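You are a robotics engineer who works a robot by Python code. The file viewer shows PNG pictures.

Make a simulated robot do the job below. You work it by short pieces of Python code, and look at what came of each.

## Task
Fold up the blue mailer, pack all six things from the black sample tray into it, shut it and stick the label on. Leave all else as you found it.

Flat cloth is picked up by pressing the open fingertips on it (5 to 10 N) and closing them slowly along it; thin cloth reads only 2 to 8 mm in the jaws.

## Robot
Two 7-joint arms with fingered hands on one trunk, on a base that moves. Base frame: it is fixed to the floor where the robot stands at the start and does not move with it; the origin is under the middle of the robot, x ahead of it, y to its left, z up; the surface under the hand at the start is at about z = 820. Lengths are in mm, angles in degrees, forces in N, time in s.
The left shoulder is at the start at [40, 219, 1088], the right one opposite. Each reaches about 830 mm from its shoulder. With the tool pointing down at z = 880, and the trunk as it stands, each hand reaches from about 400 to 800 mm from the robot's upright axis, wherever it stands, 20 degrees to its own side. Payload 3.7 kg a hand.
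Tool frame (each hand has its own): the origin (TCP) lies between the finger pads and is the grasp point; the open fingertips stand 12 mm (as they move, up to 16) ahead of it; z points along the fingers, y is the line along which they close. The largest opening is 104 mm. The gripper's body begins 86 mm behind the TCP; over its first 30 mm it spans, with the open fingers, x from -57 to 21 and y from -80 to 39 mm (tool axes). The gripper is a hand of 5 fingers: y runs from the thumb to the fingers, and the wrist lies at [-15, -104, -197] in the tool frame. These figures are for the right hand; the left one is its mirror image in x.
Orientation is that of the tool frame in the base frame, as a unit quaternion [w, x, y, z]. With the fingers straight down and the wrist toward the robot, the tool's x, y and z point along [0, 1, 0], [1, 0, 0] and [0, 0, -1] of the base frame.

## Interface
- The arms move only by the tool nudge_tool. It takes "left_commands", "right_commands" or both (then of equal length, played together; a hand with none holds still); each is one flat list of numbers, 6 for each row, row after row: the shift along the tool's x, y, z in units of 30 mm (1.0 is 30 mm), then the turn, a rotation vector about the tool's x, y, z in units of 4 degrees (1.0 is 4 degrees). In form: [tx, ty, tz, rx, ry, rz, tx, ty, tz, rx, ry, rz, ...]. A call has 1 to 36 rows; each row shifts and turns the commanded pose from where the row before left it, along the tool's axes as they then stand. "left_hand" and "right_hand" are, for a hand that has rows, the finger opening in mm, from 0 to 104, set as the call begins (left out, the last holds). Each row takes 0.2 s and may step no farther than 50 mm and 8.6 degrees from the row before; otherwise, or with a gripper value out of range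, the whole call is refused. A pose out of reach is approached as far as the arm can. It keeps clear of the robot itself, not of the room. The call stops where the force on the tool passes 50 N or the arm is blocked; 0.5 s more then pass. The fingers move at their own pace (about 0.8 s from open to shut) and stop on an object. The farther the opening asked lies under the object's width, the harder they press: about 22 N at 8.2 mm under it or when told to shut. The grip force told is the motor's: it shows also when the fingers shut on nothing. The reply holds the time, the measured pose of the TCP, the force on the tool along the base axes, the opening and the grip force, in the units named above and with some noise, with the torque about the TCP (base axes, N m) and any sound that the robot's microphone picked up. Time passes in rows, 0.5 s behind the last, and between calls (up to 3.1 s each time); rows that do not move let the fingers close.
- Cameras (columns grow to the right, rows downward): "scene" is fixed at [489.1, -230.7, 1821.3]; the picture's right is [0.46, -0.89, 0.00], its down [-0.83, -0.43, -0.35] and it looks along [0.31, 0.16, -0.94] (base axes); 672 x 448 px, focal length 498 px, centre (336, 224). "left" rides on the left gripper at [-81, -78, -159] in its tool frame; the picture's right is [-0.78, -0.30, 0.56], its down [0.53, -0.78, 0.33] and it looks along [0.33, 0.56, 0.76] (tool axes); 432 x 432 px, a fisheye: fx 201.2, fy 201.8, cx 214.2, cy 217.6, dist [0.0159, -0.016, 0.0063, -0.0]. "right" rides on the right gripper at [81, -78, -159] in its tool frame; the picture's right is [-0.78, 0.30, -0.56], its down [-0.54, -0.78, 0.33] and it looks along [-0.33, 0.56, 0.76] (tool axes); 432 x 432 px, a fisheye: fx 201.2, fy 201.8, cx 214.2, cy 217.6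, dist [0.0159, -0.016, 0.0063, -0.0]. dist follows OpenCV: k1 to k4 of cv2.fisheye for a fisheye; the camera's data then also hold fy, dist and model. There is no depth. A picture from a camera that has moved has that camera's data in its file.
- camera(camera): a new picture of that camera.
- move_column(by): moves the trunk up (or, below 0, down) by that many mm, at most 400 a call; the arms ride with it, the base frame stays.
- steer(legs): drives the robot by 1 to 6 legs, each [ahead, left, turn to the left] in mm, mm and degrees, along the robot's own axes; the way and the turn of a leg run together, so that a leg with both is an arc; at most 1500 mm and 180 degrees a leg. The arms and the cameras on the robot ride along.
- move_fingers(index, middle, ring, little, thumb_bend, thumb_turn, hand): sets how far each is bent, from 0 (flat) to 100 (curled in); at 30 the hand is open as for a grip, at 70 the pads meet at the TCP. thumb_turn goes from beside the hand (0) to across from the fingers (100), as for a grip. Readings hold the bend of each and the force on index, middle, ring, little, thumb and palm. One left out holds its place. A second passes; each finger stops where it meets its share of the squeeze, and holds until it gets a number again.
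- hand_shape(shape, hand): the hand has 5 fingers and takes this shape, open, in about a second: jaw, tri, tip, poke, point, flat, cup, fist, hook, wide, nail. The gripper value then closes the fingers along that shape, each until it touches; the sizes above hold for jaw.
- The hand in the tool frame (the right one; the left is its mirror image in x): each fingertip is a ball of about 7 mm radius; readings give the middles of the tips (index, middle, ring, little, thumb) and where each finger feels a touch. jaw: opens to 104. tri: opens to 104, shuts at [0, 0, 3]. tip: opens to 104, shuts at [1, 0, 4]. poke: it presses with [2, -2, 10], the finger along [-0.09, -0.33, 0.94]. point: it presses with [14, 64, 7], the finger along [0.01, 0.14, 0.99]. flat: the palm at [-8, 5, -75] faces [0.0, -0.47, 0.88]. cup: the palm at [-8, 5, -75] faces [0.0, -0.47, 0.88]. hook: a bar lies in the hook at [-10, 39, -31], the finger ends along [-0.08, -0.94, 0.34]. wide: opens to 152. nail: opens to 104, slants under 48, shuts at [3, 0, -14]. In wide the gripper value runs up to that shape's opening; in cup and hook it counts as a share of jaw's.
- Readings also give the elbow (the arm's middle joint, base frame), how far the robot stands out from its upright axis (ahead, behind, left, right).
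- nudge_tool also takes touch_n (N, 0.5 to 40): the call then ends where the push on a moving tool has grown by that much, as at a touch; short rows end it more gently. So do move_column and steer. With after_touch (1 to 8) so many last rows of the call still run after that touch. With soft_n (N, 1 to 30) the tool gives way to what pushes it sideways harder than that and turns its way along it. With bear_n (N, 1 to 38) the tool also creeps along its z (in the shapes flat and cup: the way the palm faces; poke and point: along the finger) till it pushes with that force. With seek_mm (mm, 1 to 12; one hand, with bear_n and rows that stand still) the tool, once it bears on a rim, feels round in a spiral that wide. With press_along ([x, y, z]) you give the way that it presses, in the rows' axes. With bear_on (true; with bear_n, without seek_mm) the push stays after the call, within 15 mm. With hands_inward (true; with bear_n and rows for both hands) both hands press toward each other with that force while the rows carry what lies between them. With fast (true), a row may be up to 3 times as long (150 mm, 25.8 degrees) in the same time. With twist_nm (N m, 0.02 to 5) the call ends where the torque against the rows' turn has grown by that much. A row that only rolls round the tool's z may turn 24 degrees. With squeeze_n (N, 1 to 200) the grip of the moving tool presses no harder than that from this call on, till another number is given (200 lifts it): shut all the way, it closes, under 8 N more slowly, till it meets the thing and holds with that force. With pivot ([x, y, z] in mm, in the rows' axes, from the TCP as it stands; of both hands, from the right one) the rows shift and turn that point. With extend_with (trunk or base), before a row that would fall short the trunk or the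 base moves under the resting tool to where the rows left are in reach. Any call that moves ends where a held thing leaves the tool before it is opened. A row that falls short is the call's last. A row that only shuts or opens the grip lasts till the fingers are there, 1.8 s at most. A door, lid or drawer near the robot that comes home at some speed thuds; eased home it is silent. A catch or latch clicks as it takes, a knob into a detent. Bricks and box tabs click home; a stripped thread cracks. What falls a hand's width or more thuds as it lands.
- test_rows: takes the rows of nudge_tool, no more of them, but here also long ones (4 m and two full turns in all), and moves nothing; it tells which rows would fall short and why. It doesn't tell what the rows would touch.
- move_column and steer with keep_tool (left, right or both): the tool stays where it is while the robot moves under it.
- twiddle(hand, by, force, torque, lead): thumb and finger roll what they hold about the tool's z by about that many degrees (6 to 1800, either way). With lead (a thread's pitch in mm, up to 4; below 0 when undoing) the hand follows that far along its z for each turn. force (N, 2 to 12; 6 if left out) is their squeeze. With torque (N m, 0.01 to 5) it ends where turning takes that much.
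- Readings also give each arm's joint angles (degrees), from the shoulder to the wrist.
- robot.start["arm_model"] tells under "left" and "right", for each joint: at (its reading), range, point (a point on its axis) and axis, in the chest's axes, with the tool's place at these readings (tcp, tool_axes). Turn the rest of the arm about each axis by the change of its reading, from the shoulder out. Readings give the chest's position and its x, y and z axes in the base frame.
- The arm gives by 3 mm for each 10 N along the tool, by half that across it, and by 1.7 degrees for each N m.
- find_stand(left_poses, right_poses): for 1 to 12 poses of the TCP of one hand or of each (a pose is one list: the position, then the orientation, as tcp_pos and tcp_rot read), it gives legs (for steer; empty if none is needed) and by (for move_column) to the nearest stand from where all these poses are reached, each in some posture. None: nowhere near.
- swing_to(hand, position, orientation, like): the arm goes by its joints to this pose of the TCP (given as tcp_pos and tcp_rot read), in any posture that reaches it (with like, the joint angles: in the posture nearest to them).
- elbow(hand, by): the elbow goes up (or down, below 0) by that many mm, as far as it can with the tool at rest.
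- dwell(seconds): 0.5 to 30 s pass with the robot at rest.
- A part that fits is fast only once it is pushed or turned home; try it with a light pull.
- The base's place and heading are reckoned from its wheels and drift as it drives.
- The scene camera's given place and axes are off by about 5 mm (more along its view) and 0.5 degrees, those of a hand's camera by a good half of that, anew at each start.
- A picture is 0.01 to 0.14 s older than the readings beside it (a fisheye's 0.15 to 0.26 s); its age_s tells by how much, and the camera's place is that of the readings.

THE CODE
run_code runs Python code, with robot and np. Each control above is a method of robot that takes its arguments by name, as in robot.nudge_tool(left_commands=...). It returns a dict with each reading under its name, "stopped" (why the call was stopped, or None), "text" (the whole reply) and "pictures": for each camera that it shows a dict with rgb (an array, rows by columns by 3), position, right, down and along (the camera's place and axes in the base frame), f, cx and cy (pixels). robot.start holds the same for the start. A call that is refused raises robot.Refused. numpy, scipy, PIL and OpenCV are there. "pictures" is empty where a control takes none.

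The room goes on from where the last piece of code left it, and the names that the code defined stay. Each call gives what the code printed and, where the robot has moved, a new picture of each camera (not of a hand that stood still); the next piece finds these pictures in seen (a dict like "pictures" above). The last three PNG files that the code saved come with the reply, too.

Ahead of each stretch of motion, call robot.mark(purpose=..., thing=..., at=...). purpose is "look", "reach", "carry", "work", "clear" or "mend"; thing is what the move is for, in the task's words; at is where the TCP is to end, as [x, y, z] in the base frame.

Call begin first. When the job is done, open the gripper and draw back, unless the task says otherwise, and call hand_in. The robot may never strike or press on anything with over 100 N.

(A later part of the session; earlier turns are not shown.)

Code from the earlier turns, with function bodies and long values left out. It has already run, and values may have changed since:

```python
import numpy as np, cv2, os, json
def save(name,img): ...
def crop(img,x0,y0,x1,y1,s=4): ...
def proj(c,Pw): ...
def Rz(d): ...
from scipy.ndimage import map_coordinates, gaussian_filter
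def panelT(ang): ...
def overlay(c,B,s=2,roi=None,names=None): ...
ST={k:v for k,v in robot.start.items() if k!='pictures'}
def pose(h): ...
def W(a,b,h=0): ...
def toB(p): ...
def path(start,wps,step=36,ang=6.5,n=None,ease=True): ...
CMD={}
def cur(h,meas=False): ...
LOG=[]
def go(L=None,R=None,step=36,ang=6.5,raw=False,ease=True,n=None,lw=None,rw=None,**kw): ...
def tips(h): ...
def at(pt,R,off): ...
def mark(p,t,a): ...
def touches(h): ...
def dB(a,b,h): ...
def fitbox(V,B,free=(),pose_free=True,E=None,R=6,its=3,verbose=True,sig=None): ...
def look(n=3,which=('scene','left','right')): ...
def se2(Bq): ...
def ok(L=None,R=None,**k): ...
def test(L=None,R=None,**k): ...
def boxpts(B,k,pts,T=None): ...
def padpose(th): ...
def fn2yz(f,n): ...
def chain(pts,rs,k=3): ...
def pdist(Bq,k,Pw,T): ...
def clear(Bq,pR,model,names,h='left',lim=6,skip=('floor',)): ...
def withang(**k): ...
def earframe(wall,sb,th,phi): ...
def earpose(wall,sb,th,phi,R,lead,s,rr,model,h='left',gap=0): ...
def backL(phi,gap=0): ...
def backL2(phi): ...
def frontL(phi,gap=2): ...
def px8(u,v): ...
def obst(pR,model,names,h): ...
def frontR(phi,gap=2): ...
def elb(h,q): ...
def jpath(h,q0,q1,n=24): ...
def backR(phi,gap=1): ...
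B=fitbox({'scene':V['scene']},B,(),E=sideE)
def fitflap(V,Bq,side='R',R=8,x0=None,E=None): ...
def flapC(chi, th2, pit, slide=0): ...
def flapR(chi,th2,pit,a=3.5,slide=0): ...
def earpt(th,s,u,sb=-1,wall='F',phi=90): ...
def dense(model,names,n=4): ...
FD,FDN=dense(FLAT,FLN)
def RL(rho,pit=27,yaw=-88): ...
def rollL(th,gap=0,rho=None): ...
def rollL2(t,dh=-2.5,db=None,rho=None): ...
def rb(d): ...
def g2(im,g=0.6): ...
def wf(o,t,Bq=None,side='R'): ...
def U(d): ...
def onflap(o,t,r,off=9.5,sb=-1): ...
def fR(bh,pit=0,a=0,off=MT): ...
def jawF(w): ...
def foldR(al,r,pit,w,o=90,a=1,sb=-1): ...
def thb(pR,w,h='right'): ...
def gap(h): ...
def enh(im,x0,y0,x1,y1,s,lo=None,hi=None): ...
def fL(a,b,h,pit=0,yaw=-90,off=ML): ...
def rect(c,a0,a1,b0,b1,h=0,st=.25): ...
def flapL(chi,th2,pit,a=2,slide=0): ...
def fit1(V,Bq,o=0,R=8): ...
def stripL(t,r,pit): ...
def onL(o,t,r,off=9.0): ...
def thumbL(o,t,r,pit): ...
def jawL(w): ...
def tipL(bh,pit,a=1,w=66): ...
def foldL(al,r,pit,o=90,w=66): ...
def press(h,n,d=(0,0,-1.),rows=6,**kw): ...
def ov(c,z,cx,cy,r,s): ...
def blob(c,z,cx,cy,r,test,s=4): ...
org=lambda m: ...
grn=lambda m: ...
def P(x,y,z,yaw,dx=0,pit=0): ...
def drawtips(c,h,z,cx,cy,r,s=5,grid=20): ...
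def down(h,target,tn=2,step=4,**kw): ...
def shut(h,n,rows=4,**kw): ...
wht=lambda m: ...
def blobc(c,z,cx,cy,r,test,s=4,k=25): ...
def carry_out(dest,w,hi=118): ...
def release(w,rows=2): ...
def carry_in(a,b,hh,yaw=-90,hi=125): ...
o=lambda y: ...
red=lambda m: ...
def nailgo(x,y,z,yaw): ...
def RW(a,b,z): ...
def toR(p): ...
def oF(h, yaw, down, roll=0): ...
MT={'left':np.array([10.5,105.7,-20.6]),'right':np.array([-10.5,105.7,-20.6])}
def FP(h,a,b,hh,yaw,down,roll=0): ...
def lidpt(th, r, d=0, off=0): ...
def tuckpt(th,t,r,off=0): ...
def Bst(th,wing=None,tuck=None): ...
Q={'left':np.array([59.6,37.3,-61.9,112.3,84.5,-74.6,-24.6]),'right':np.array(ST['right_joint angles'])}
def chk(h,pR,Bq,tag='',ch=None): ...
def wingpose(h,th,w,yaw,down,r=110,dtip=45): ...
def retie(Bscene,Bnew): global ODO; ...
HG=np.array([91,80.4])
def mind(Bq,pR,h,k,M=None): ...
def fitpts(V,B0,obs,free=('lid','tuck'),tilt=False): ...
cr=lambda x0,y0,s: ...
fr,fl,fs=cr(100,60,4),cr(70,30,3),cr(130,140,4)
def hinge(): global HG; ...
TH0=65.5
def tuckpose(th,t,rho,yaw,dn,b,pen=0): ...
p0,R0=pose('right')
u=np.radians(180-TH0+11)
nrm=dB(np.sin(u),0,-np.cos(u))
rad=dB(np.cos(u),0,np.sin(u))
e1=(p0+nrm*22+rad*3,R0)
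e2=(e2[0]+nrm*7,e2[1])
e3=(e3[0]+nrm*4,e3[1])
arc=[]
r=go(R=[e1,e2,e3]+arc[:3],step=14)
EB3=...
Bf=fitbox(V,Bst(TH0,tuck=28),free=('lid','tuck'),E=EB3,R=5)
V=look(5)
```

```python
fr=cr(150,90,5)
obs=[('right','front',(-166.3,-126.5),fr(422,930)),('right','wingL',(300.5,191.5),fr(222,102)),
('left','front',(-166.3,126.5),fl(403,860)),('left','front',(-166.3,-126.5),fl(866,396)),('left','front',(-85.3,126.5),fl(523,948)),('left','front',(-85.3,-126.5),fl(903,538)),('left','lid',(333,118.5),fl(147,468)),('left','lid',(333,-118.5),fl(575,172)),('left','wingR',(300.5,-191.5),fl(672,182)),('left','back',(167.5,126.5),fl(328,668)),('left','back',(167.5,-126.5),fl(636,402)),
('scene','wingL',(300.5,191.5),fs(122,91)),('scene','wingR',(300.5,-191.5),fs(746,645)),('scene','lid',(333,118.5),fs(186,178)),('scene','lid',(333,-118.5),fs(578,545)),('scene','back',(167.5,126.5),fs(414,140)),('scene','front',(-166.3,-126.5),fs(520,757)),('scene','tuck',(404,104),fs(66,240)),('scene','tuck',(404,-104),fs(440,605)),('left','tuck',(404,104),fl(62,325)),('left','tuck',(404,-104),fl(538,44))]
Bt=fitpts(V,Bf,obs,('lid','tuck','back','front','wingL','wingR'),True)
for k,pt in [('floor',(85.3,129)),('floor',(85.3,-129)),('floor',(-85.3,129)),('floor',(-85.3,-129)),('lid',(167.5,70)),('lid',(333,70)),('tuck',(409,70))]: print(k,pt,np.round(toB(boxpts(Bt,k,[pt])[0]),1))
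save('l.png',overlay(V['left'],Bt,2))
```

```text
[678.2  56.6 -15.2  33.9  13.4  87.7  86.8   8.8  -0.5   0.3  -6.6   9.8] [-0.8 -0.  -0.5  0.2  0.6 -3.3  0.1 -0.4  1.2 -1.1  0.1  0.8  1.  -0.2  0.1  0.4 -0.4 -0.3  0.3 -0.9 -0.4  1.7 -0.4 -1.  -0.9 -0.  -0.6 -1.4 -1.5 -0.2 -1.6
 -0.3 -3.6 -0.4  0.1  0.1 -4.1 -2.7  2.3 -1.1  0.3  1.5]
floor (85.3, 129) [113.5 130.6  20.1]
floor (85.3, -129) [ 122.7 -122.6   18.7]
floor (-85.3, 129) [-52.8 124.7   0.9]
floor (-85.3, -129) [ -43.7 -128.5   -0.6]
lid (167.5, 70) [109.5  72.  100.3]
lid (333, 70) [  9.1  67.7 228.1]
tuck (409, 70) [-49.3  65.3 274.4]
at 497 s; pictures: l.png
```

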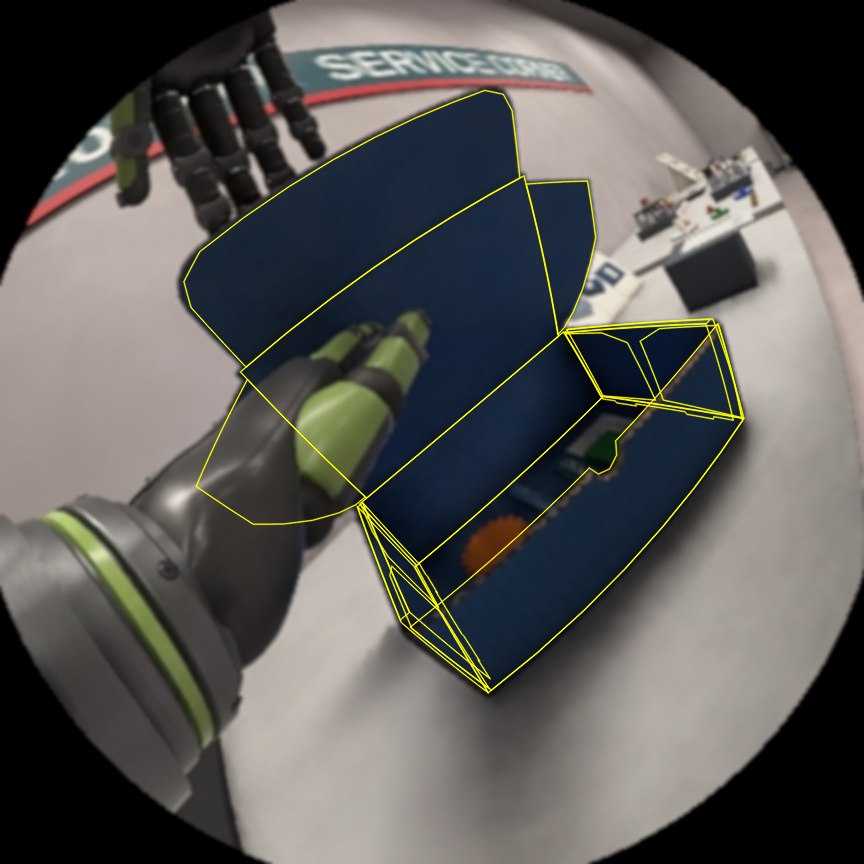

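```python
p0,R0=cur('right'); t0=toB(p0+R0@MT['right']); print(t0)
wp=[FP('right',t0[0]+18,56,t0[2]+11,20,60),FP('right',t0[0]+45,54,t0[2]+24,21,59),FP('right',t0[0]+78,48,t0[2]+40,22,55),FP('right',t0[0]+100,35,t0[2]+66,24,46)]
mark('mend','mailer',wp[-1][0])
if ok(R=wp,step=10):
    r=go(R=wp,step=10); touches('right'); touches('left')
V=look(5)
save('l.png',g2(crop(V['left']['rgb'],70,30,410,390,3),0.7)); save('s.png',crop(V['scene']['rgb'],130,120,370,360,4))
```

```text
[-20.56  56.   271.49]
13 rows: every row is in reach
t 500.0 stopped: None | right joints allow a turn about the tool's z of: [50.0, -100.0]
  right pos [620.4, 75.1, 1146.9] F [-0.2, -0.2, -0.6] M [0.01, 0.0, 0.01] w 96.0 ff [0.1, 0.1, 0.0, 0.0, 0.0, 0.1] gf 0.1
   right rows 13 box [-25.7   1.5 324. ] err [-2.9  1.4 -1.1] 0.9
at 500 s; pictures: scene, right, l.png, s.png
```

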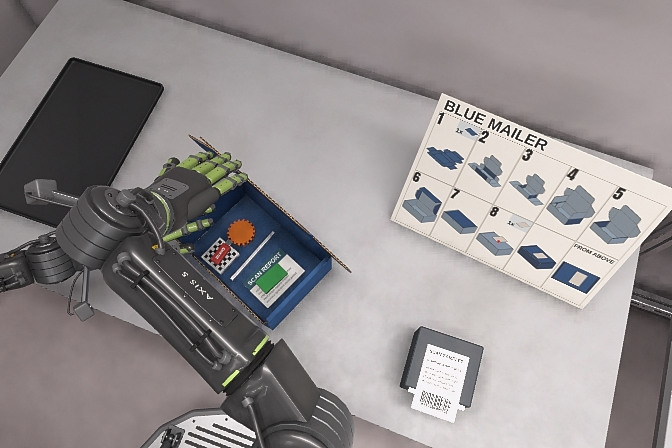

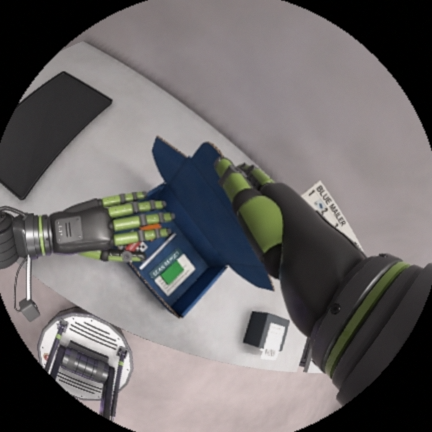

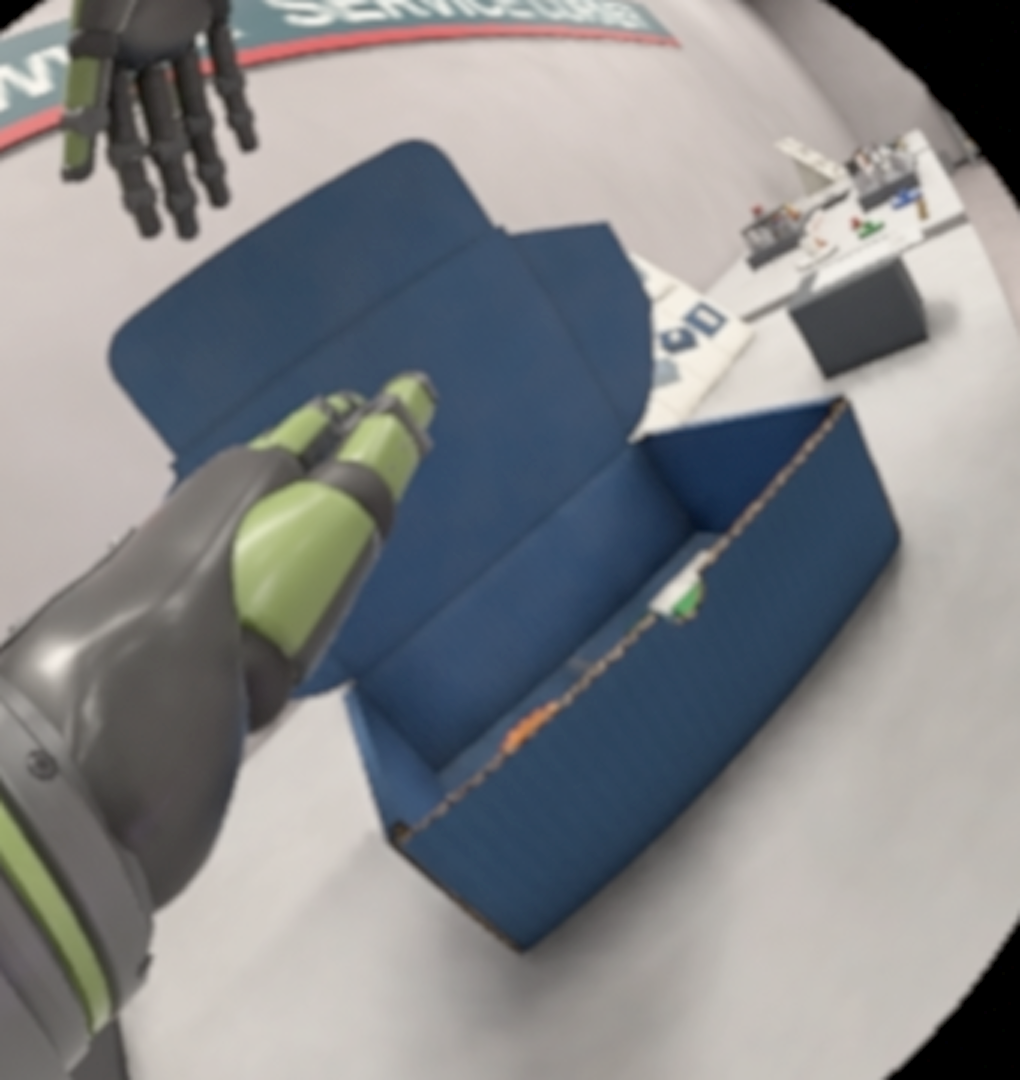

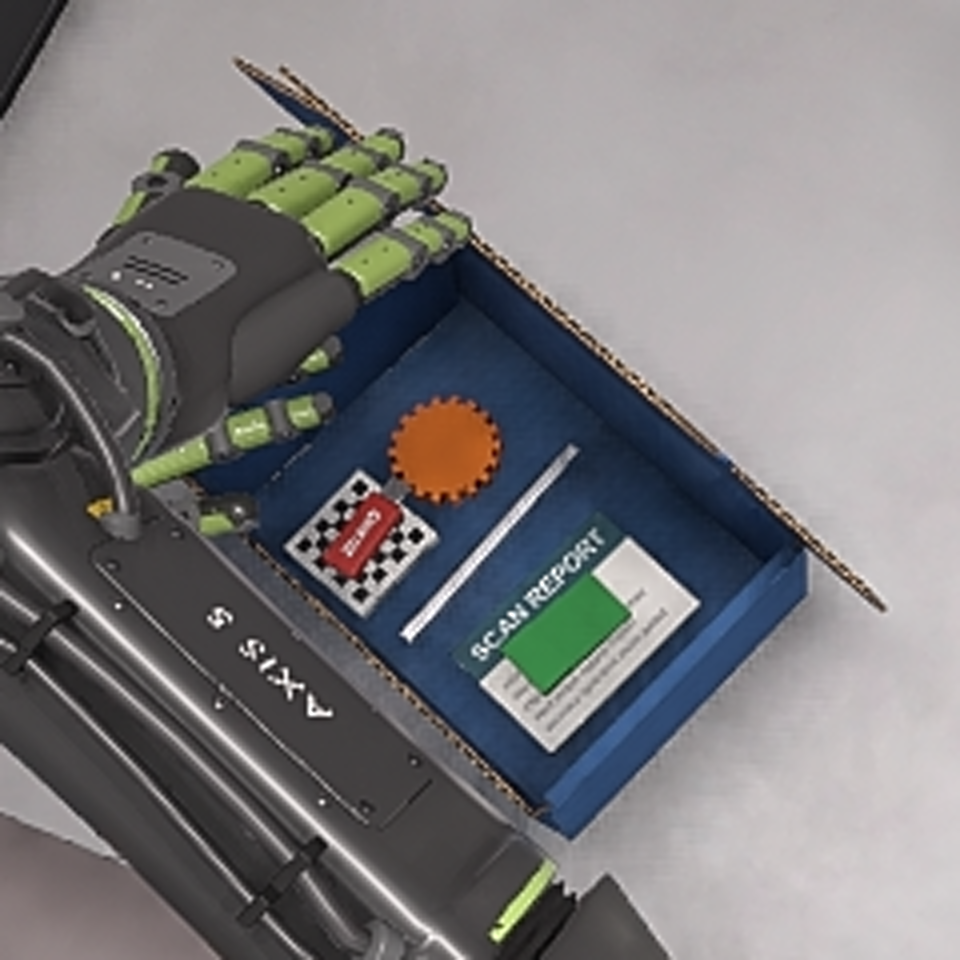

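```python
B0=Bst(80,tuck=5); B0.update(x=679,y=56.5,yaw=-15.2); B0['ang'].update(back=87,wingL=9,wingR=0.5)
Bf=fitbox(V,B0,free=('lid','tuck','wingL','wingR','back','front'),E=EB3+[('outL',(80,129),(-80,129)),('floor',(85.3,110),(85.3,-110)),('lid',(167.5,110),(167.5,-110))],R=5)
save('l.png',overlay(V['left'],Bf,2)); save('r.png',overlay(V['right'],Bf,4,(110,120,300,330)))
for k in ('left','right','scene'): fitbox({k:V[k]},Bf,E=EB3,R=3)
```

```text
{'scene': 1, 'left': 0, 'right': 0} cost 0.0 [678.96  56.51 -15.31  13.39   5.     9.     0.53  87.16  86.81]
{'left': 2} cost 0.0 [679.35  56.79 -14.64]
{'right': 0} cost 0.0 [678.96  56.51 -15.31]
{'scene': 2} cost 0.0 [679.22  56.44 -14.84]
at 500 s; pictures: l.png, r.png
```

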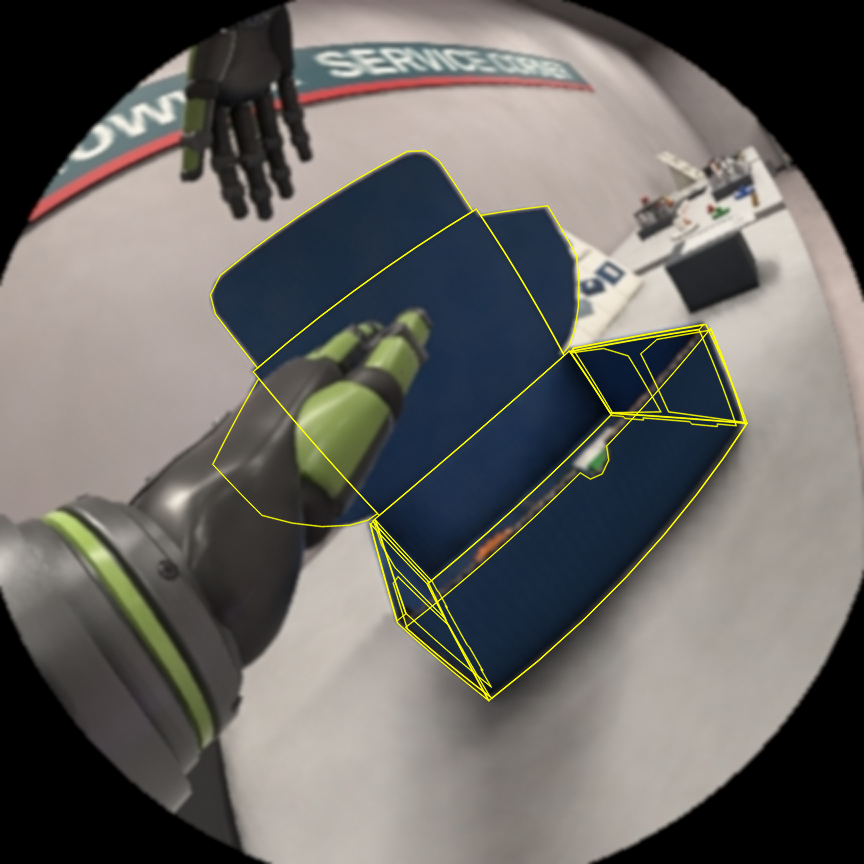

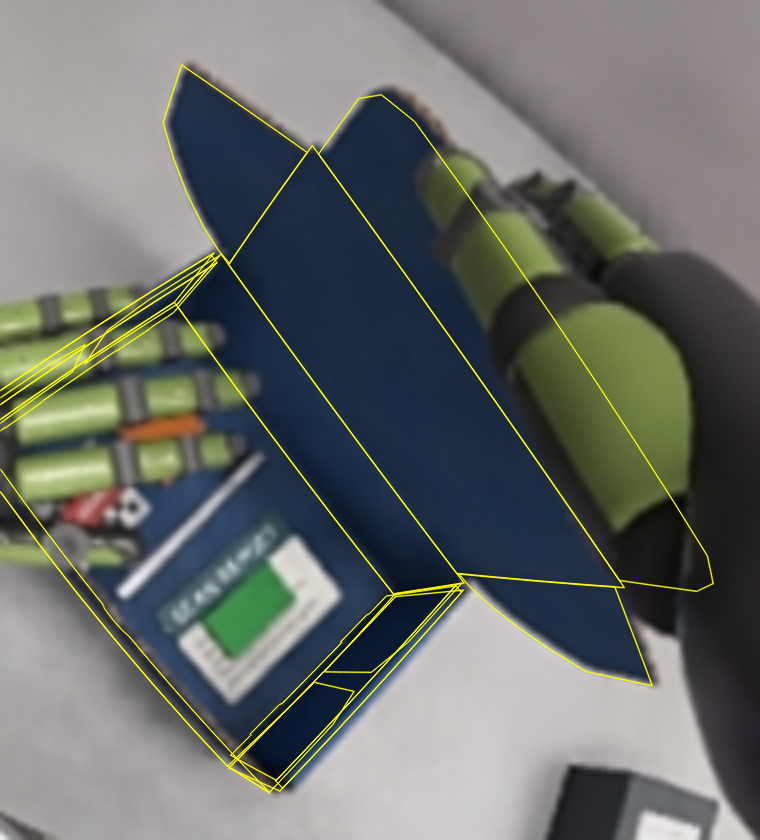

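```python
def findedges(c,B,edges,R=6,n=7):
    im=c['rgb'].astype(float); bl=(im[...,2]-im[...,0])/(im[...,2]+im[...,0]+20); lu=im.mean(2); out=[]; T=panelT(B['ang'])
    for k,p,q in edges:
        for t in np.linspace(0,1,n):
            m=np.array(p)*(1-t)+np.array(q)*t; d=(np.array(q)-np.array(p)); d=d/np.linalg.norm(d)
            uv=proj(c,boxpts(B,k,[m,m+d],T)); tn=uv[1]-uv[0]; tn/=np.linalg.norm(tn); nr=np.array([-tn[1],tn[0]])
            if not(8<uv[0,0]<bl.shape[1]-8 and 8<uv[0,1]<bl.shape[0]-8): continue
            ss=np.arange(-R,R+.01,.25); S=lambda A:np.mean([map_coordinates(A,(uv[0]+tn*o+ss[:,None]*nr)[:,::-1].T,order=1) for o in (-1,0,1)],0)
            pr,lm=S(bl),S(lu); e0,e1=pr[:4].mean(),pr[-4:].mean()
            if max(e0,e1)<0.17 or min(e0,e1)>0.06: continue
            l0,l1=lm[:4].mean(),lm[-4:].mean()
            if (l1-l0)*(1 if e0>e1 else -1)<25 or (l1 if e0>e1 else l0)<95: continue
            pr=S(im[...,0]); mid=(pr[:4].mean()+pr[-4:].mean())/2; i=np.where(np.diff(np.sign(pr-mid))!=0)[0]
            if len(i)!=1: continue
            i=i[0]; out.append((k,m,uv[0]+(ss[i]+.25*(mid-pr[i])/(pr[i+1]-pr[i]))*nr,nr))
    return out
EB4=EB3+[('outL',(80,129),(-80,129)),('outR',(80,-129),(-80,-129)),('outL',(80,212),(-80,212)),('wingL',(200,163.5),(240,190.3)),('outR',(85.3,-135),(85.3,-205)),('outL',(85.3,135),(85.3,205))]
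Bf=fitbox(V,B0,free=('lid','tuck','wingL','wingR'),E=EB4,R=5)
for k in ('left','right','scene'): fitbox({k:V[k]},Bf,E=EB4,R=4)
B.update(x=Bf['x'],y=Bf['y'],yaw=Bf['yaw']); B['ang']=dict(Bf['ang']); print(hinge(),np.round(toB(boxpts(B,'lid',[(333,0)])[0]),1),np.round(toB(boxpts(B,'tuck',[(409,0)])[0]),1))
print('L',np.round([toB(t) for t in tips('left')],0).tolist()); print('R',np.round([toB(t) for t in tips('right')],0).tolist())
```

```text
{'scene': 38, 'left': 62, 'right': 60} cost 58.6 [681.48  53.8  -14.16  13.33   4.21   7.28   4.04]
{'left': 64} cost 16.6 [681.49  54.93 -14.39]
{'right': 58} cost 11.6 [681.15  53.82 -14.25]
{'scene': 39} cost 12.8 [682.38  50.19 -14.96]
[88.   78.62] [ 58.8   0.  238.5] [ 40.1  -0.  310.8]
L [[-31.0, 43.0, 194.0], [-13.0, 57.0, 196.0], [-9.0, 81.0, 193.0], [-20.0, 112.0, 187.0], [-84.0, 38.0, 183.0]]
R [[22.0, 53.0, 340.0], [39.0, 36.0, 333.0], [40.0, 13.0, 340.0], [29.0, -17.0, 353.0], [-23.0, 66.0, 366.0]]
at 500 s; pictures: none, as the robot has not moved
```

```python
x0,y0,h0=ST['robot x, y, heading']; SP=W(-470,-30); turn=B['yaw']-h0
leg=Rz(-(h0+turn/2))@np.array([SP[0]-x0,SP[1]-y0,0])/np.sinc(np.radians(turn)/2/np.pi); print(SP,leg,turn)
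def ride(pR,f):
    d=Rz(h0+turn*f/2)@leg*f*np.sinc(np.radians(turn*f)/2/np.pi); Rr=Rz(turn*f); c=np.array([x0,y0,0]); return (Rr@(pR[0]-c)+c+d,Rr@pR[1])
pl,Rl=pose('left'); pr,Rr_=pose('right')
Lp=(pl+dB(-38,22,14),Rl); Rp=(pr+dB(-30,10,22),oF('right',40,25)); Rp=at(pr+Rr_@MT['right']+dB(-30,15,18),oF('right',42,25),MT['right'])
for f in (0,.25,.5,.75,1):
    a,b=ride(Lp,f),ride(Rp,f); print(f,np.round(toB(a[0]+a[1]@MT['left'])),clear(B,a,FD,FDN,'left',lim=30),'|',np.round(toB(b[0]+b[1]@MT['right'])),clear(B,b,FD,FDN,'right',lim=30))
test(L=[Lp],R=[Rp])
```

```text
[218.43 139.73 822.92] [ 96.15 171.69   0.  ] -23.26452172901943
0 [-50.  80. 210.]  low:wr152 | [  9.  50. 354.]  low:m346
0.25 [-15.  78. 210.]  low:wr152 | [ 41.  43. 354.]  low:m346
0.5 [ 20.  73. 210.] lid:r27 low:wr152 | [ 72.  32. 354.]  low:m346
0.75 [ 54.  65. 210.] lid:r-8 wingL:l-6 tuck:m21 low:wr152 | [101.  19. 354.]  low:m346
1 [ 87.  53. 210.] lid:r-11 wingL:l-11 tuck:m19 low:wr152 | [130.   2. 354.]  low:m346
6 rows: every row is in reach
at 500 s; pictures: scene
```

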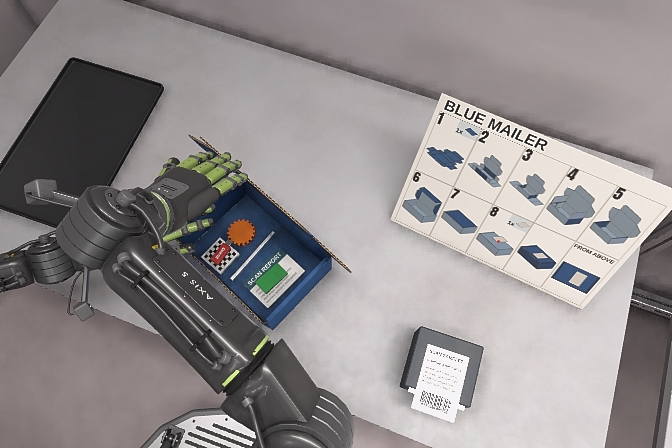

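```python
Bq=Bst(95,tuck=4)
for a in np.arange(70,110,.5):
    sup=FP('left',a,8,213,-27,0)
    if mind(Bq,sup,'left','lid')[0]<0: break
print(a,mind(Bq,sup,'left','lid'))
def edgepose(th,t,over,yaw,dn,b,h='right'):
    Bq=Bst(th,tuck=t); e=tuckpt(th,t,74.6)
    for z in np.arange(e[1]+40,e[1]-40,-.5):
        q=FP(h,e[0]+over,b,z,yaw,dn)
        if mind(Bq,q,h,'tuck')[0]<0: return q
rq=edgepose(95,4,34,24,17,8); print(np.round(toB(rq[0]+rq[1]@MT['right'])),mind(Bq,rq,'right','tuck'),tuckpt(95,4,74.6))
rup=(rq[0]+[0,0,12],rq[1]); rmid=FP('right',100,15,348,23,26)
CMD.clear()
if ok(L=[sup],R=[rmid,rup],step=16):
    mark('reach','tuck flap of the mailer',rq[0])
    r=go(L=[sup],R=[rmid,rup],step=16); touches('left')
V=look(3); Bf=fitbox(V,Bq,free=('lid','tuck'),E=EB4,R=5); print(np.round(toB(boxpts(Bf,'tuck',[(409,20)])[0]),1),np.round([toB(t) for t in tips('right')]).tolist())
save('l.png',overlay(V['left'],Bf,2))
```

```text
88.0 (np.float64(-0.4785427062784908), 'r', array([ 91.,  31., 210.]))
[137.   8. 321.] (np.float64(-0.18024768802866298), 'i', array([107.,  19., 324.])) [103.47 315.09]
10 rows: every row is in reach
t 503.2 stopped: None | left joints allow a turn about the tool's z of: [300.0, -180.0] / right joints allow a turn about the tool's z of: [110.0, -130.0]
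  left pos [712.3, 74.5, 951.1] F [0.0, 1.4, 0.1] M [-0.03, -0.02, 0.0] w 0.0 ff [0.0, 0.3, 0.4, 0.0, 0.0, 0.0] gf 0.0
  right pos [728.2, 20.9, 1094.5] F [-0.6, 0.3, 0.3] M [0.0, 0.02, -0.03] w 96.0 ff [0.0, 0.0, 0.0, 0.0, 0.1, 0.0] gf 0.0
   left rows 10 box [ 24.8  27.6 128.2] err [-0.3 -0.6  0.8] 0.4
   right rows 10 box [ 53.3 -20.5 271.6] err [-0.5 -2.4  1.7] 0.4
   left_touch: [-, [15.5, 113.9, -18.9], [37.7, 105.1, -22.9], -, -]
    finger 1 box [ 96.    8.3 218.4]
    finger 2 box [ 97.9  32.3 215.5]
{'scene': 53, 'left': 57, 'right': 72} cost 75.5 [692.65  49.2  -16.7    4.38   3.13]
[ 90.9  14.4 315.5] [[119.0, 22.0, 333.0], [137.0, 5.0, 329.0], [138.0, -18.0, 334.0], [126.0, -49.0, 335.0], [66.0, 30.0, 338.0]]
at 503 s; pictures: scene, right, left, l.png
```

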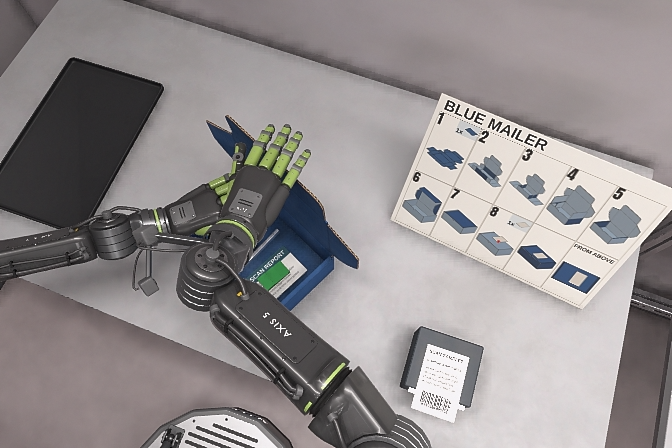

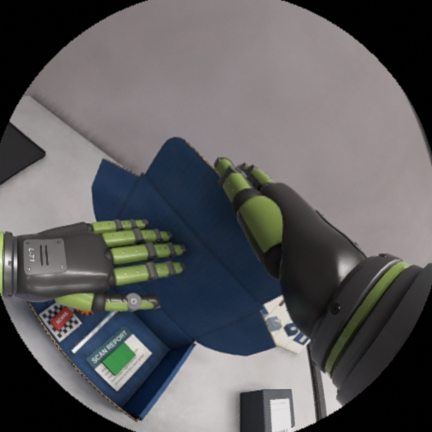

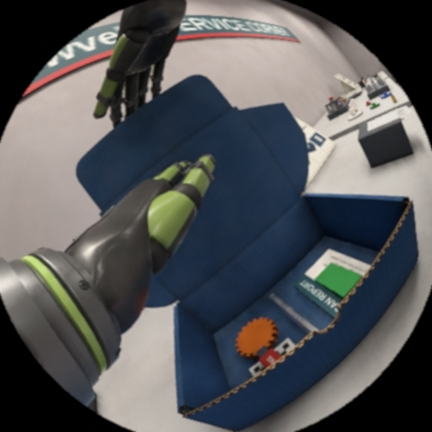

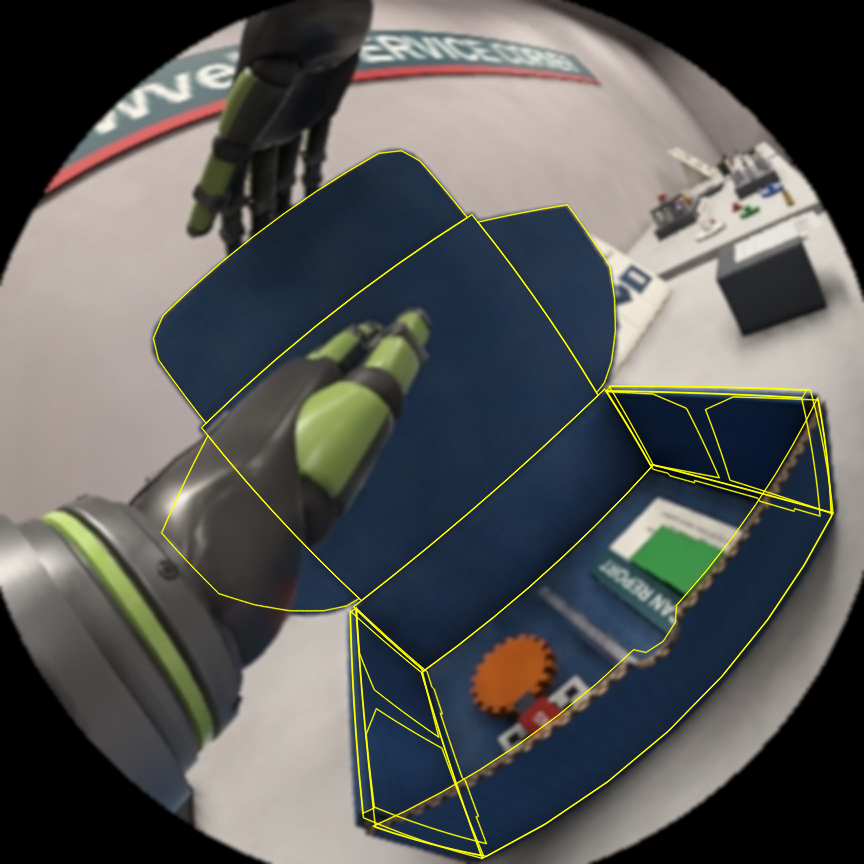

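```python
def setB(Bf): B.update(x=Bf['x'],y=Bf['y'],yaw=Bf['yaw']); B['ang']=dict(Bf['ang']); hinge(); return 180-B['ang']['back']-B['ang']['lid']
th=setB(Bf); print(th,HG,tuckpt(th,3,74.6),np.round([toB(t) for t in tips('left')]).tolist())
rq=edgepose(th,3,35,25,17,14); CMD.pop('right',None); s=cur('right')
seq=path(s,[(rq[0]+[0,0,6],rq[1]),(rq[0]+[0,0,-9],rq[1])],step=4,ang=3,ease=False)
mark('work','tuck flap of the mailer',rq[0])
r=go(R=seq,raw=True,touch_n=5); touches('right'); print(r['left_finger forces'],np.round(toB(rq[0]),1))
```

```text
88.61569805958447 [88.   78.62] [ 78.37 315.46] [[57.0, -4.0, 212.0], [76.0, 12.0, 213.0], [77.0, 36.0, 211.0], [64.0, 67.0, 207.0], [5.0, -12.0, 200.0]]
t 505.4 stopped: stopped in row 8 (right hand): the force on the tool changed by as much as was asked; the commanded pose now lies on the row's line, as far along as the tool got | right joints allow a turn about the tool's z of: [110.0, -140.0] / stopped in row 8 (right hand): the force on the tool changed by as much as was asked; the commanded pose now lies on the row's line, as far along as the tool got
  right pos [716.8, 28.1, 1079.9] F [0.3, -0.1, 0.6] M [0.03, -0.03, -0.01] w 96.0 ff [0.8, 0.0, 0.0, 0.0, 0.0, 0.0] gf 0.1
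   right rows 8 box [ 29.2 -13.3 257. ] err [-0.3  0.3  8.2] 0.5
   right_touch: [[13.8, 83.3, -29.6], -, -, -, -]
    finger 0 box [ 80.3  26.2 318.9]
[0.0, 0.3, 0.3, 0.1, 0.0, 0.1] [ 29.6 -13.5 257.7]
at 505 s; pictures: scene, right
```

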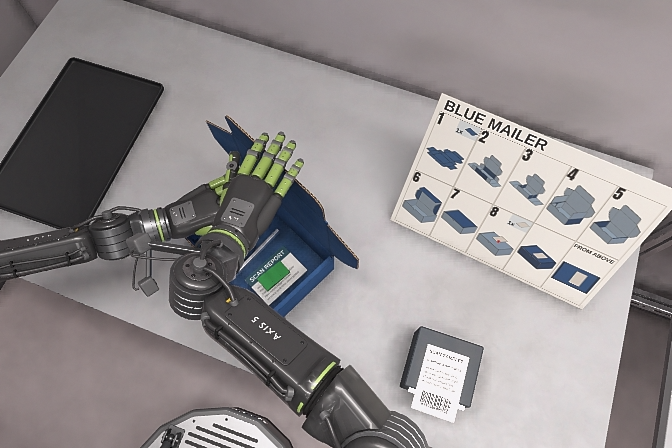

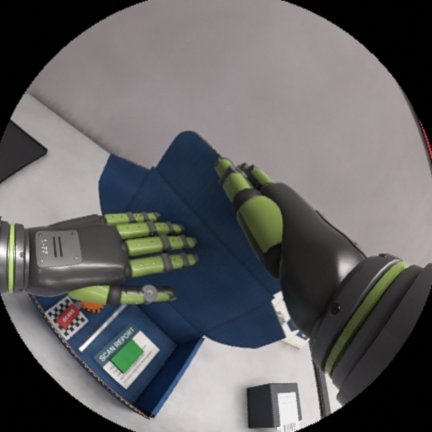

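```python
r=press('right',9,rows=3); Rs0=pose('right')
e0=np.array([80.3,318.9]); rad0=np.linalg.norm(e0-HG); a0=np.degrees(np.arctan2(*(e0-HG)[::-1])); print(rad0,a0)
p0,R0=pose('right'); seq=[]
for f in (0.1,0.27,0.45,0.63,0.8,0.93,1,1):
    an=np.radians(a0+(78-a0)*f); e=HG+rad0*np.array([np.cos(an),np.sin(an)]); seq.append((p0+dB(*(np.array([e[0]-e0[0],0,e[1]-e0[1]]))),R0))
r=go(R=seq,raw=True,bear_n=9,press_along=[float(v) for v in R0.T@dB(-0.1,0,-1)/1.005]); touches('right'); print(r['right_fingertips'])
V=look(3); Bf=fitbox(V,Bst(102,tuck=3),free=('lid','tuck'),E=EB4,R=5); print(np.round(toB(boxpts(Bf,'tuck',[(409,20)])[0]),1),np.round(toB(boxpts(Bf,'lid',[(333,20)])[0]),1))
save('l.png',overlay(V['left'],Bf,2))
```

```text
t 506.5 stopped: None | right joints allow a turn about the tool's z of: [110.0, -140.0]
  right pos [717.2, 27.8, 1074.9] F [0.4, -0.3, 5.2] M [0.14, -0.31, -0.01] w 0.4 ff [4.7, 0.1, 0.1, 0.3, 0.0, 0.1] gf 0.1
   box [ 29.7 -13.4 252. ]
  tips [[94.4, 30.3, 318.1], [40.2, 37.1, 318.9]] tool [11.8, 98.1, -26.7] [41.1, 56.8, -47.2]
   right_touch: [[11.7, 84.5, -32.7], -, -, [-53.7, 57.0, -46.2], -]
    finger 0 box [ 81.   23.9 317.7]
    finger 3 box [ 81.4 -48.3 318.1]
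240.4013469450032 91.83610783665775
t 508.6 stopped: None | right joints allow a turn about the tool's z of: [90.0, -110.0]
  right pos [771.5, 11.8, 1071.1] F [0.9, 0.3, 10.7] M [0.17, -0.48, -0.02] w 96.0 ff [10.4, 0.0, 0.0, 0.0, 0.0, 0.1] gf 0.1
   right rows 8 box [ 86.3 -13.2 248.2] err [-1.   0.6  1.3] 0.7
   right_touch: [[11.9, 82.0, -34.4], -, -, -, -]
    finger 0 box [134.6  22.2 315. ]
[[11.7, 96.0, -24.9], [-10.7, 105.7, -20.1], [-31.8, 97.8, -24.2], [-55.1, 75.7, -35.4], [41.1, 56.8, -47.2]]
{'scene': 67, 'left': 56, 'right': 59} cost 72.3 [694.89  49.   -16.91  -7.49   0.54]
[132.8  19.6 312. ] [119.9  19.7 238.5]
at 509 s; pictures: scene, right, l.png
```

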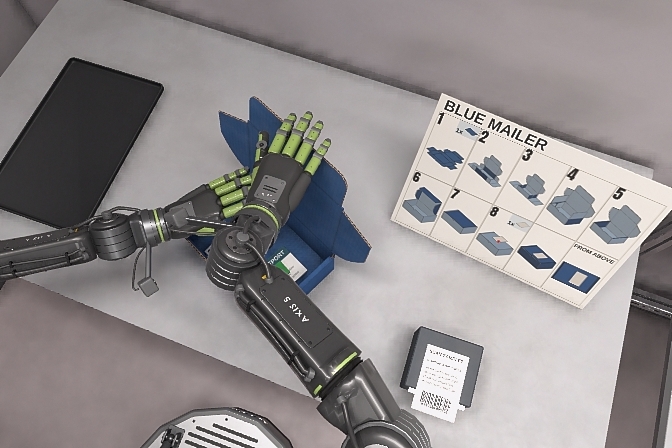

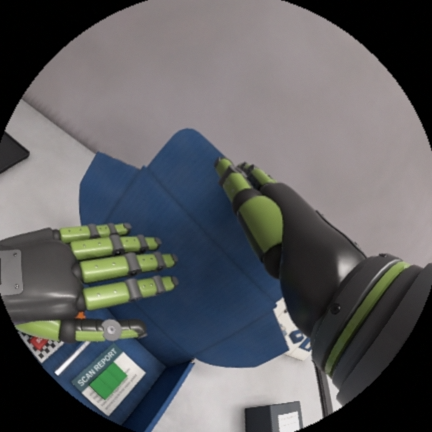

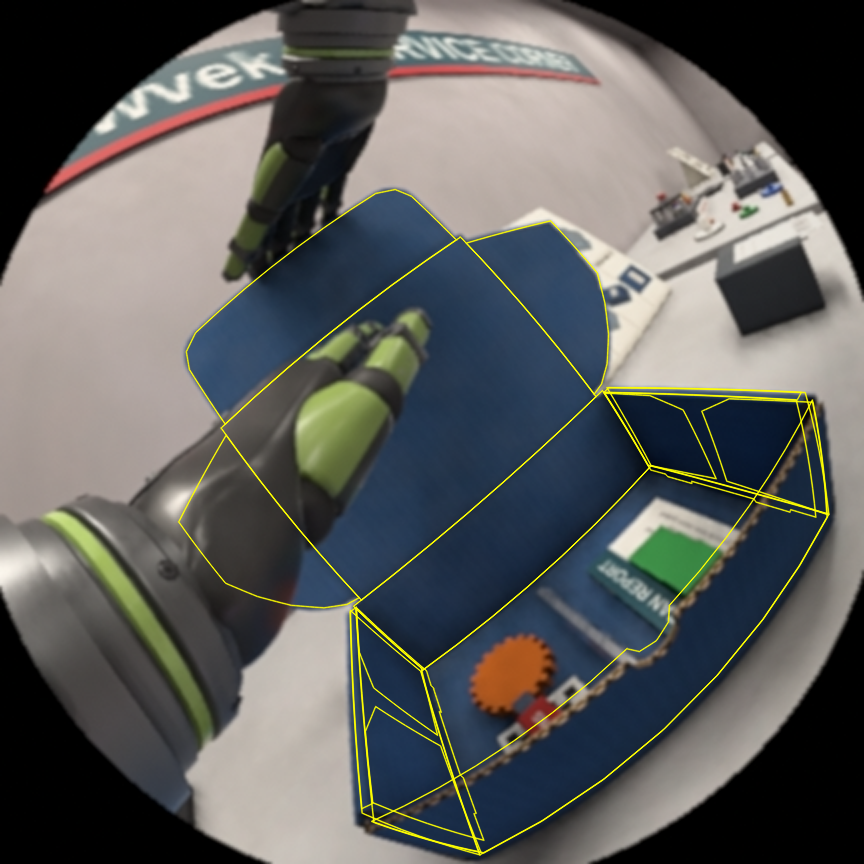

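```python
Bq=Bst(101.3,tuck=1)
for a in np.arange(90,130,.5):
    sup=FP('left',a,12,226,-25,0)
    if mind(Bq,sup,'left','lid')[0]<0: break
print(a); CMD.pop('left',None)
r=go(L=[sup],step=12); touches('left'); print(r['right_wrist_force'])
r=press('right',22,rows=4); print(r['left_finger forces'],r['right_fingertips'])
```

```text
106.0
t 509.8 stopped: None | left joints allow a turn about the tool's z of: [100.0, -200.0]
  left pos [740.4, 64.6, 962.5] F [-0.2, 0.4, 0.9] M [-0.01, 0.01, -0.04] w 0.0 ff [0.0, 0.1, 0.0, 0.1, 0.1, 0.1] gf 0.1
   left rows 4 box [ 41.3  28.5 139.6] err [-1.4 -1.3 -0.8] 0.2
[1.9, 1.2, 10.7]
t 511.1 stopped: None | right joints allow a turn about the tool's z of: [90.0, -110.0]
  right pos [772.7, 10.8, 1068.7] F [3.7, 1.2, 19.4] M [0.02, -0.74, -0.03] w 96.0 ff [14.1, 0.5, 0.2, 4.1, 0.1, 0.0] gf 0.0
   box [ 87.7 -13.8 245.8]
  tips [[150.0, 28.2, 314.7], [96.9, 35.5, 313.8]] tool [11.8, 97.3, -27.9] [41.1, 56.8, -47.2]
   right_touch: [[12.6, 82.3, -36.3], [-9.2, 75.5, -39.6], -, [-53.3, 56.0, -50.4], -]
    finger 0 box [134.1  21.6 315.4]
    finger 1 box [136.6  -1.3 315.1]
    finger 3 box [135.3 -50.7 315.7]
[0.1, 0.0, 0.1, 0.1, 0.0, 0.0] [[11.8, 97.3, -27.9], [-10.7, 105.7, -20.1], [-31.8, 97.8, -24.2], [-54.7, 76.8, -38.0], [41.1, 56.8, -47.2]]
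at 511 s; pictures: scene, right, left
```

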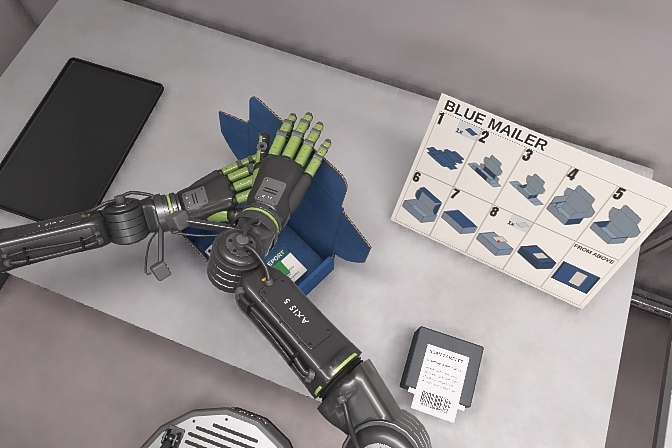

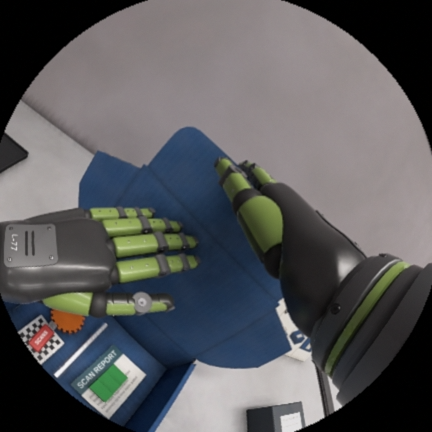

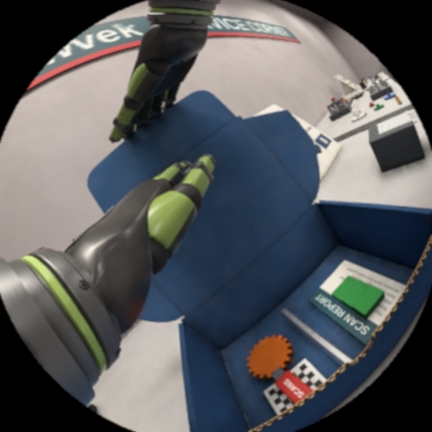

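```python
def rel(h,ds,**kw):
    CMD.pop(h,None); p,R=pose(h); r=go(**{h[0].upper():[(p+dB(*d),R) for d in ds]},raw=True,**kw); CMD.pop(h,None); return r
def FB(h): return np.round(Rz(-B['yaw'])@np.array(ST[h+'_wrist_force']),1)
r=rel('right',[(-3,0,.3),(-8,0,1),(-14,0,1.6),(-20,0,2),(-26,0,2),(-30,0,2)]); touches('right'); touches('left'); print(FB('right'),FB('left'),r['left_finger forces'])
V=look(3); Bf=fitbox(V,Bst(100,tuck=17),free=('lid','tuck'),E=EB4,R=5); print(np.round(toB(boxpts(Bf,'tuck',[(409,20)])[0]),1),np.round(toB(boxpts(Bf,'lid',[(333,20)])[0]),1))
save('l.png',overlay(V['left'],Bf,2))
```

```text
t 512.8 stopped: None | right joints allow a turn about the tool's z of: [100.0, -130.0]
  right pos [745.6, 20.8, 1071.7] F [2.3, 0.2, 19.0] M [0.27, -0.92, 0.04] w 0.0 ff [17.9, 0.1, 0.0, 2.2, 0.0, 0.0] gf 0.0
   right rows 6 box [ 58.9 -12.  248.8] err [1.6 1.4 1. ] 0.6
   right_touch: [[10.7, 84.5, -33.2], -, -, [-53.6, 56.4, -46.8], -]
    finger 0 box [108.7  22.4 317.2]
    finger 3 box [107.9 -49.  315.6]
   left_touch: [-, -, [37.0, 104.5, -23.3], -, -]
    finger 2 box [113.4  36.4 227.8]
[ 2.1  0.9 19. ] [-0.9 -0.3  1. ] [0.1, 0.1, 2.0, 0.1, 0.1, 0.1]
{'scene': 61, 'left': 54, 'right': 59} cost 68.1 [693.7   50.11 -16.96  -6.74  18.63]
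[104.8  20.3 312.6] [116.4  20.3 238.8]
at 513 s; pictures: scene, right, l.png
```

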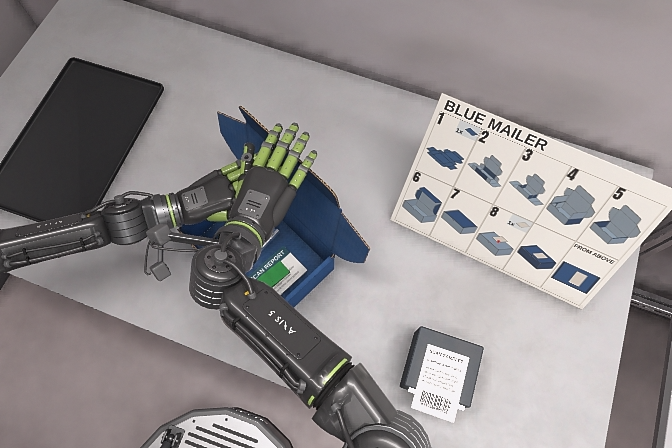

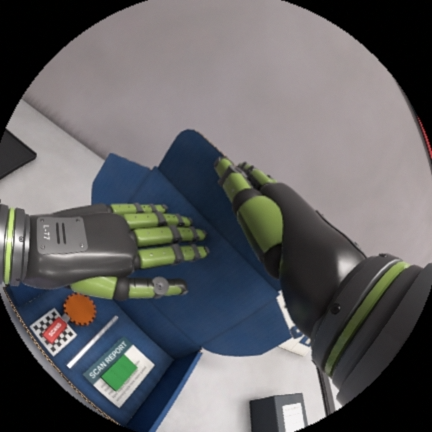

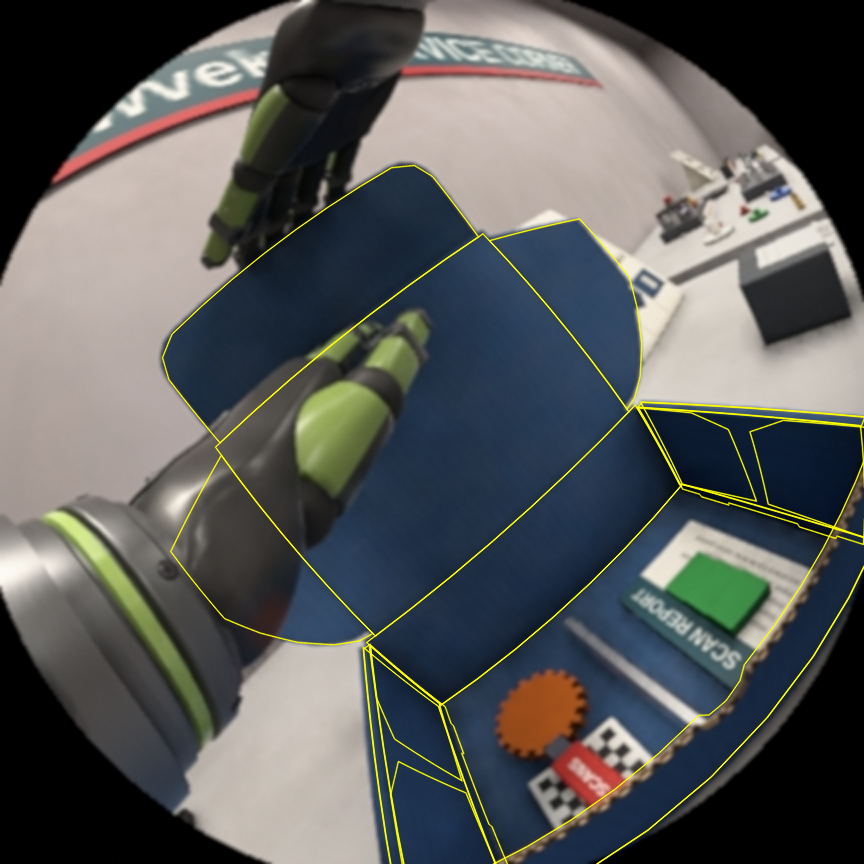

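```python
r=rel('right',[(-4,0,-.3),(-9,0,-1.3),(-14,0,-2.8),(-17,0,-4)]); touches('right'); touches('left'); print(FB('right'),FB('left'),r['left_finger forces'])
V=look(3); Bf=fitbox(V,Bst(101,tuck=35),free=('lid','tuck','front'),E=EB4,R=5); ft=toB(boxpts(Bf,'front',[(-166.3,50)])[0]); print(np.round(toB(boxpts(Bf,'tuck',[(409,20)])[0]),1),np.round(toB(boxpts(Bf,'lid',[(333,20)])[0]),1),np.round(ft,1))
Bq=Bst(101,tuck=35); Bq['ang']['front']=Bf['ang']['front']
for z in np.arange(120,60,-.5):
    hl=FP('left',-60,45,z,-20,22)
    if mind(Bq,hl,'left','front')[0]<0: break
print(z,mind(Bq,hl,'left','front'),clear(Bq,hl,FD,FDN,'left',lim=12))
Lw=[FP('left',50,22,205,-24,4),FP('left',-30,40,135,-21,16),(hl[0]+[0,0,8],hl[1])]
test(L=Lw)
```

```text
t 514.1 stopped: None | right joints allow a turn about the tool's z of: [110.0, -140.0]
  right pos [726.7, 25.4, 1056.5] F [-0.2, 1.0, 4.2] M [0.03, -0.07, 0.03] w 96.0 ff [3.8, 0.0, 0.0, 0.0, 0.0, 0.0] gf 0.1
   right rows 4 box [ 39.5 -13.  233.6] err [ -2.6  -0.3 -11.2] 2.1
   right_touch: [[11.5, 60.0, -42.0], -, -, -, -]
    finger 0 box [ 67.4  12.6 297.3]
   left_touch: [-, -, [36.9, 105.3, -22.7], -, -]
    finger 2 box [113.7  34.8 227.7]
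[-0.5  0.9  4.2] [-2.7  0.1  1.2] [0.0, 0.0, 2.2, 0.1, 0.1, 0.0]
{'scene': 58, 'left': 47, 'right': 49} cost 63.8 [698.89  46.41 -16.78 -10.97  59.99  88.04]
[ 80.3  18.7 288.2] [134.1  18.6 236.4] [-79.7  48.3  77.5]
83.5 (np.float64(-0.09635000479694433), 'i', array([-83.,  30.,  87.])) front:i-0 low:m76
8 rows: every row is in reach
at 514 s; pictures: scene, right
```

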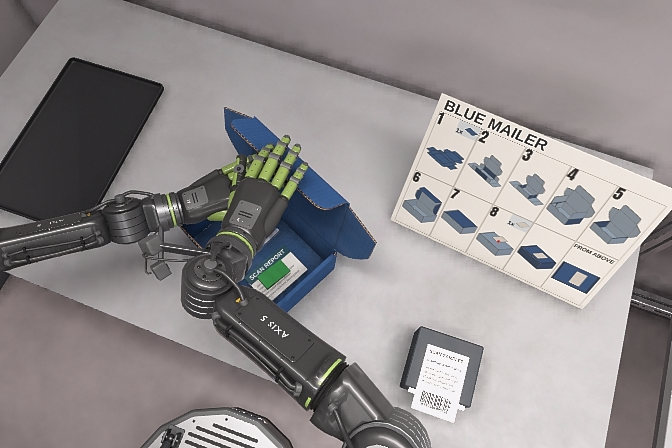

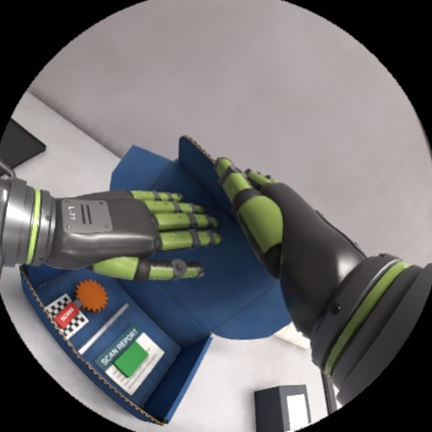

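```python
Bq=Bst(100.3,tuck=51); Bq['ang']['front']=85
Bf=fitbox(V,Bq,free=('lid','tuck'),E=EB4,R=3); print(np.round(toB(boxpts(Bf,'tuck',[(409,20)])[0]),1),np.round(toB(boxpts(Bf,'lid',[(333,20)])[0]),1))
save('l.png',overlay(V['left'],Bq,2)); save('r.png',overlay(V['right'],Bq,3,(10,110,310,430))); save('s.png',overlay(V['scene'],Bq,4,(160,90,390,340)))
```

```text
{'scene': 42, 'left': 15, 'right': 35} cost 35.0 [692.01  48.82 -17.33 -14.54  65.87]
[ 80.9  18.2 283.2] [136.7  17.6 233.6]
at 514 s; pictures: l.png, r.png, s.png
```

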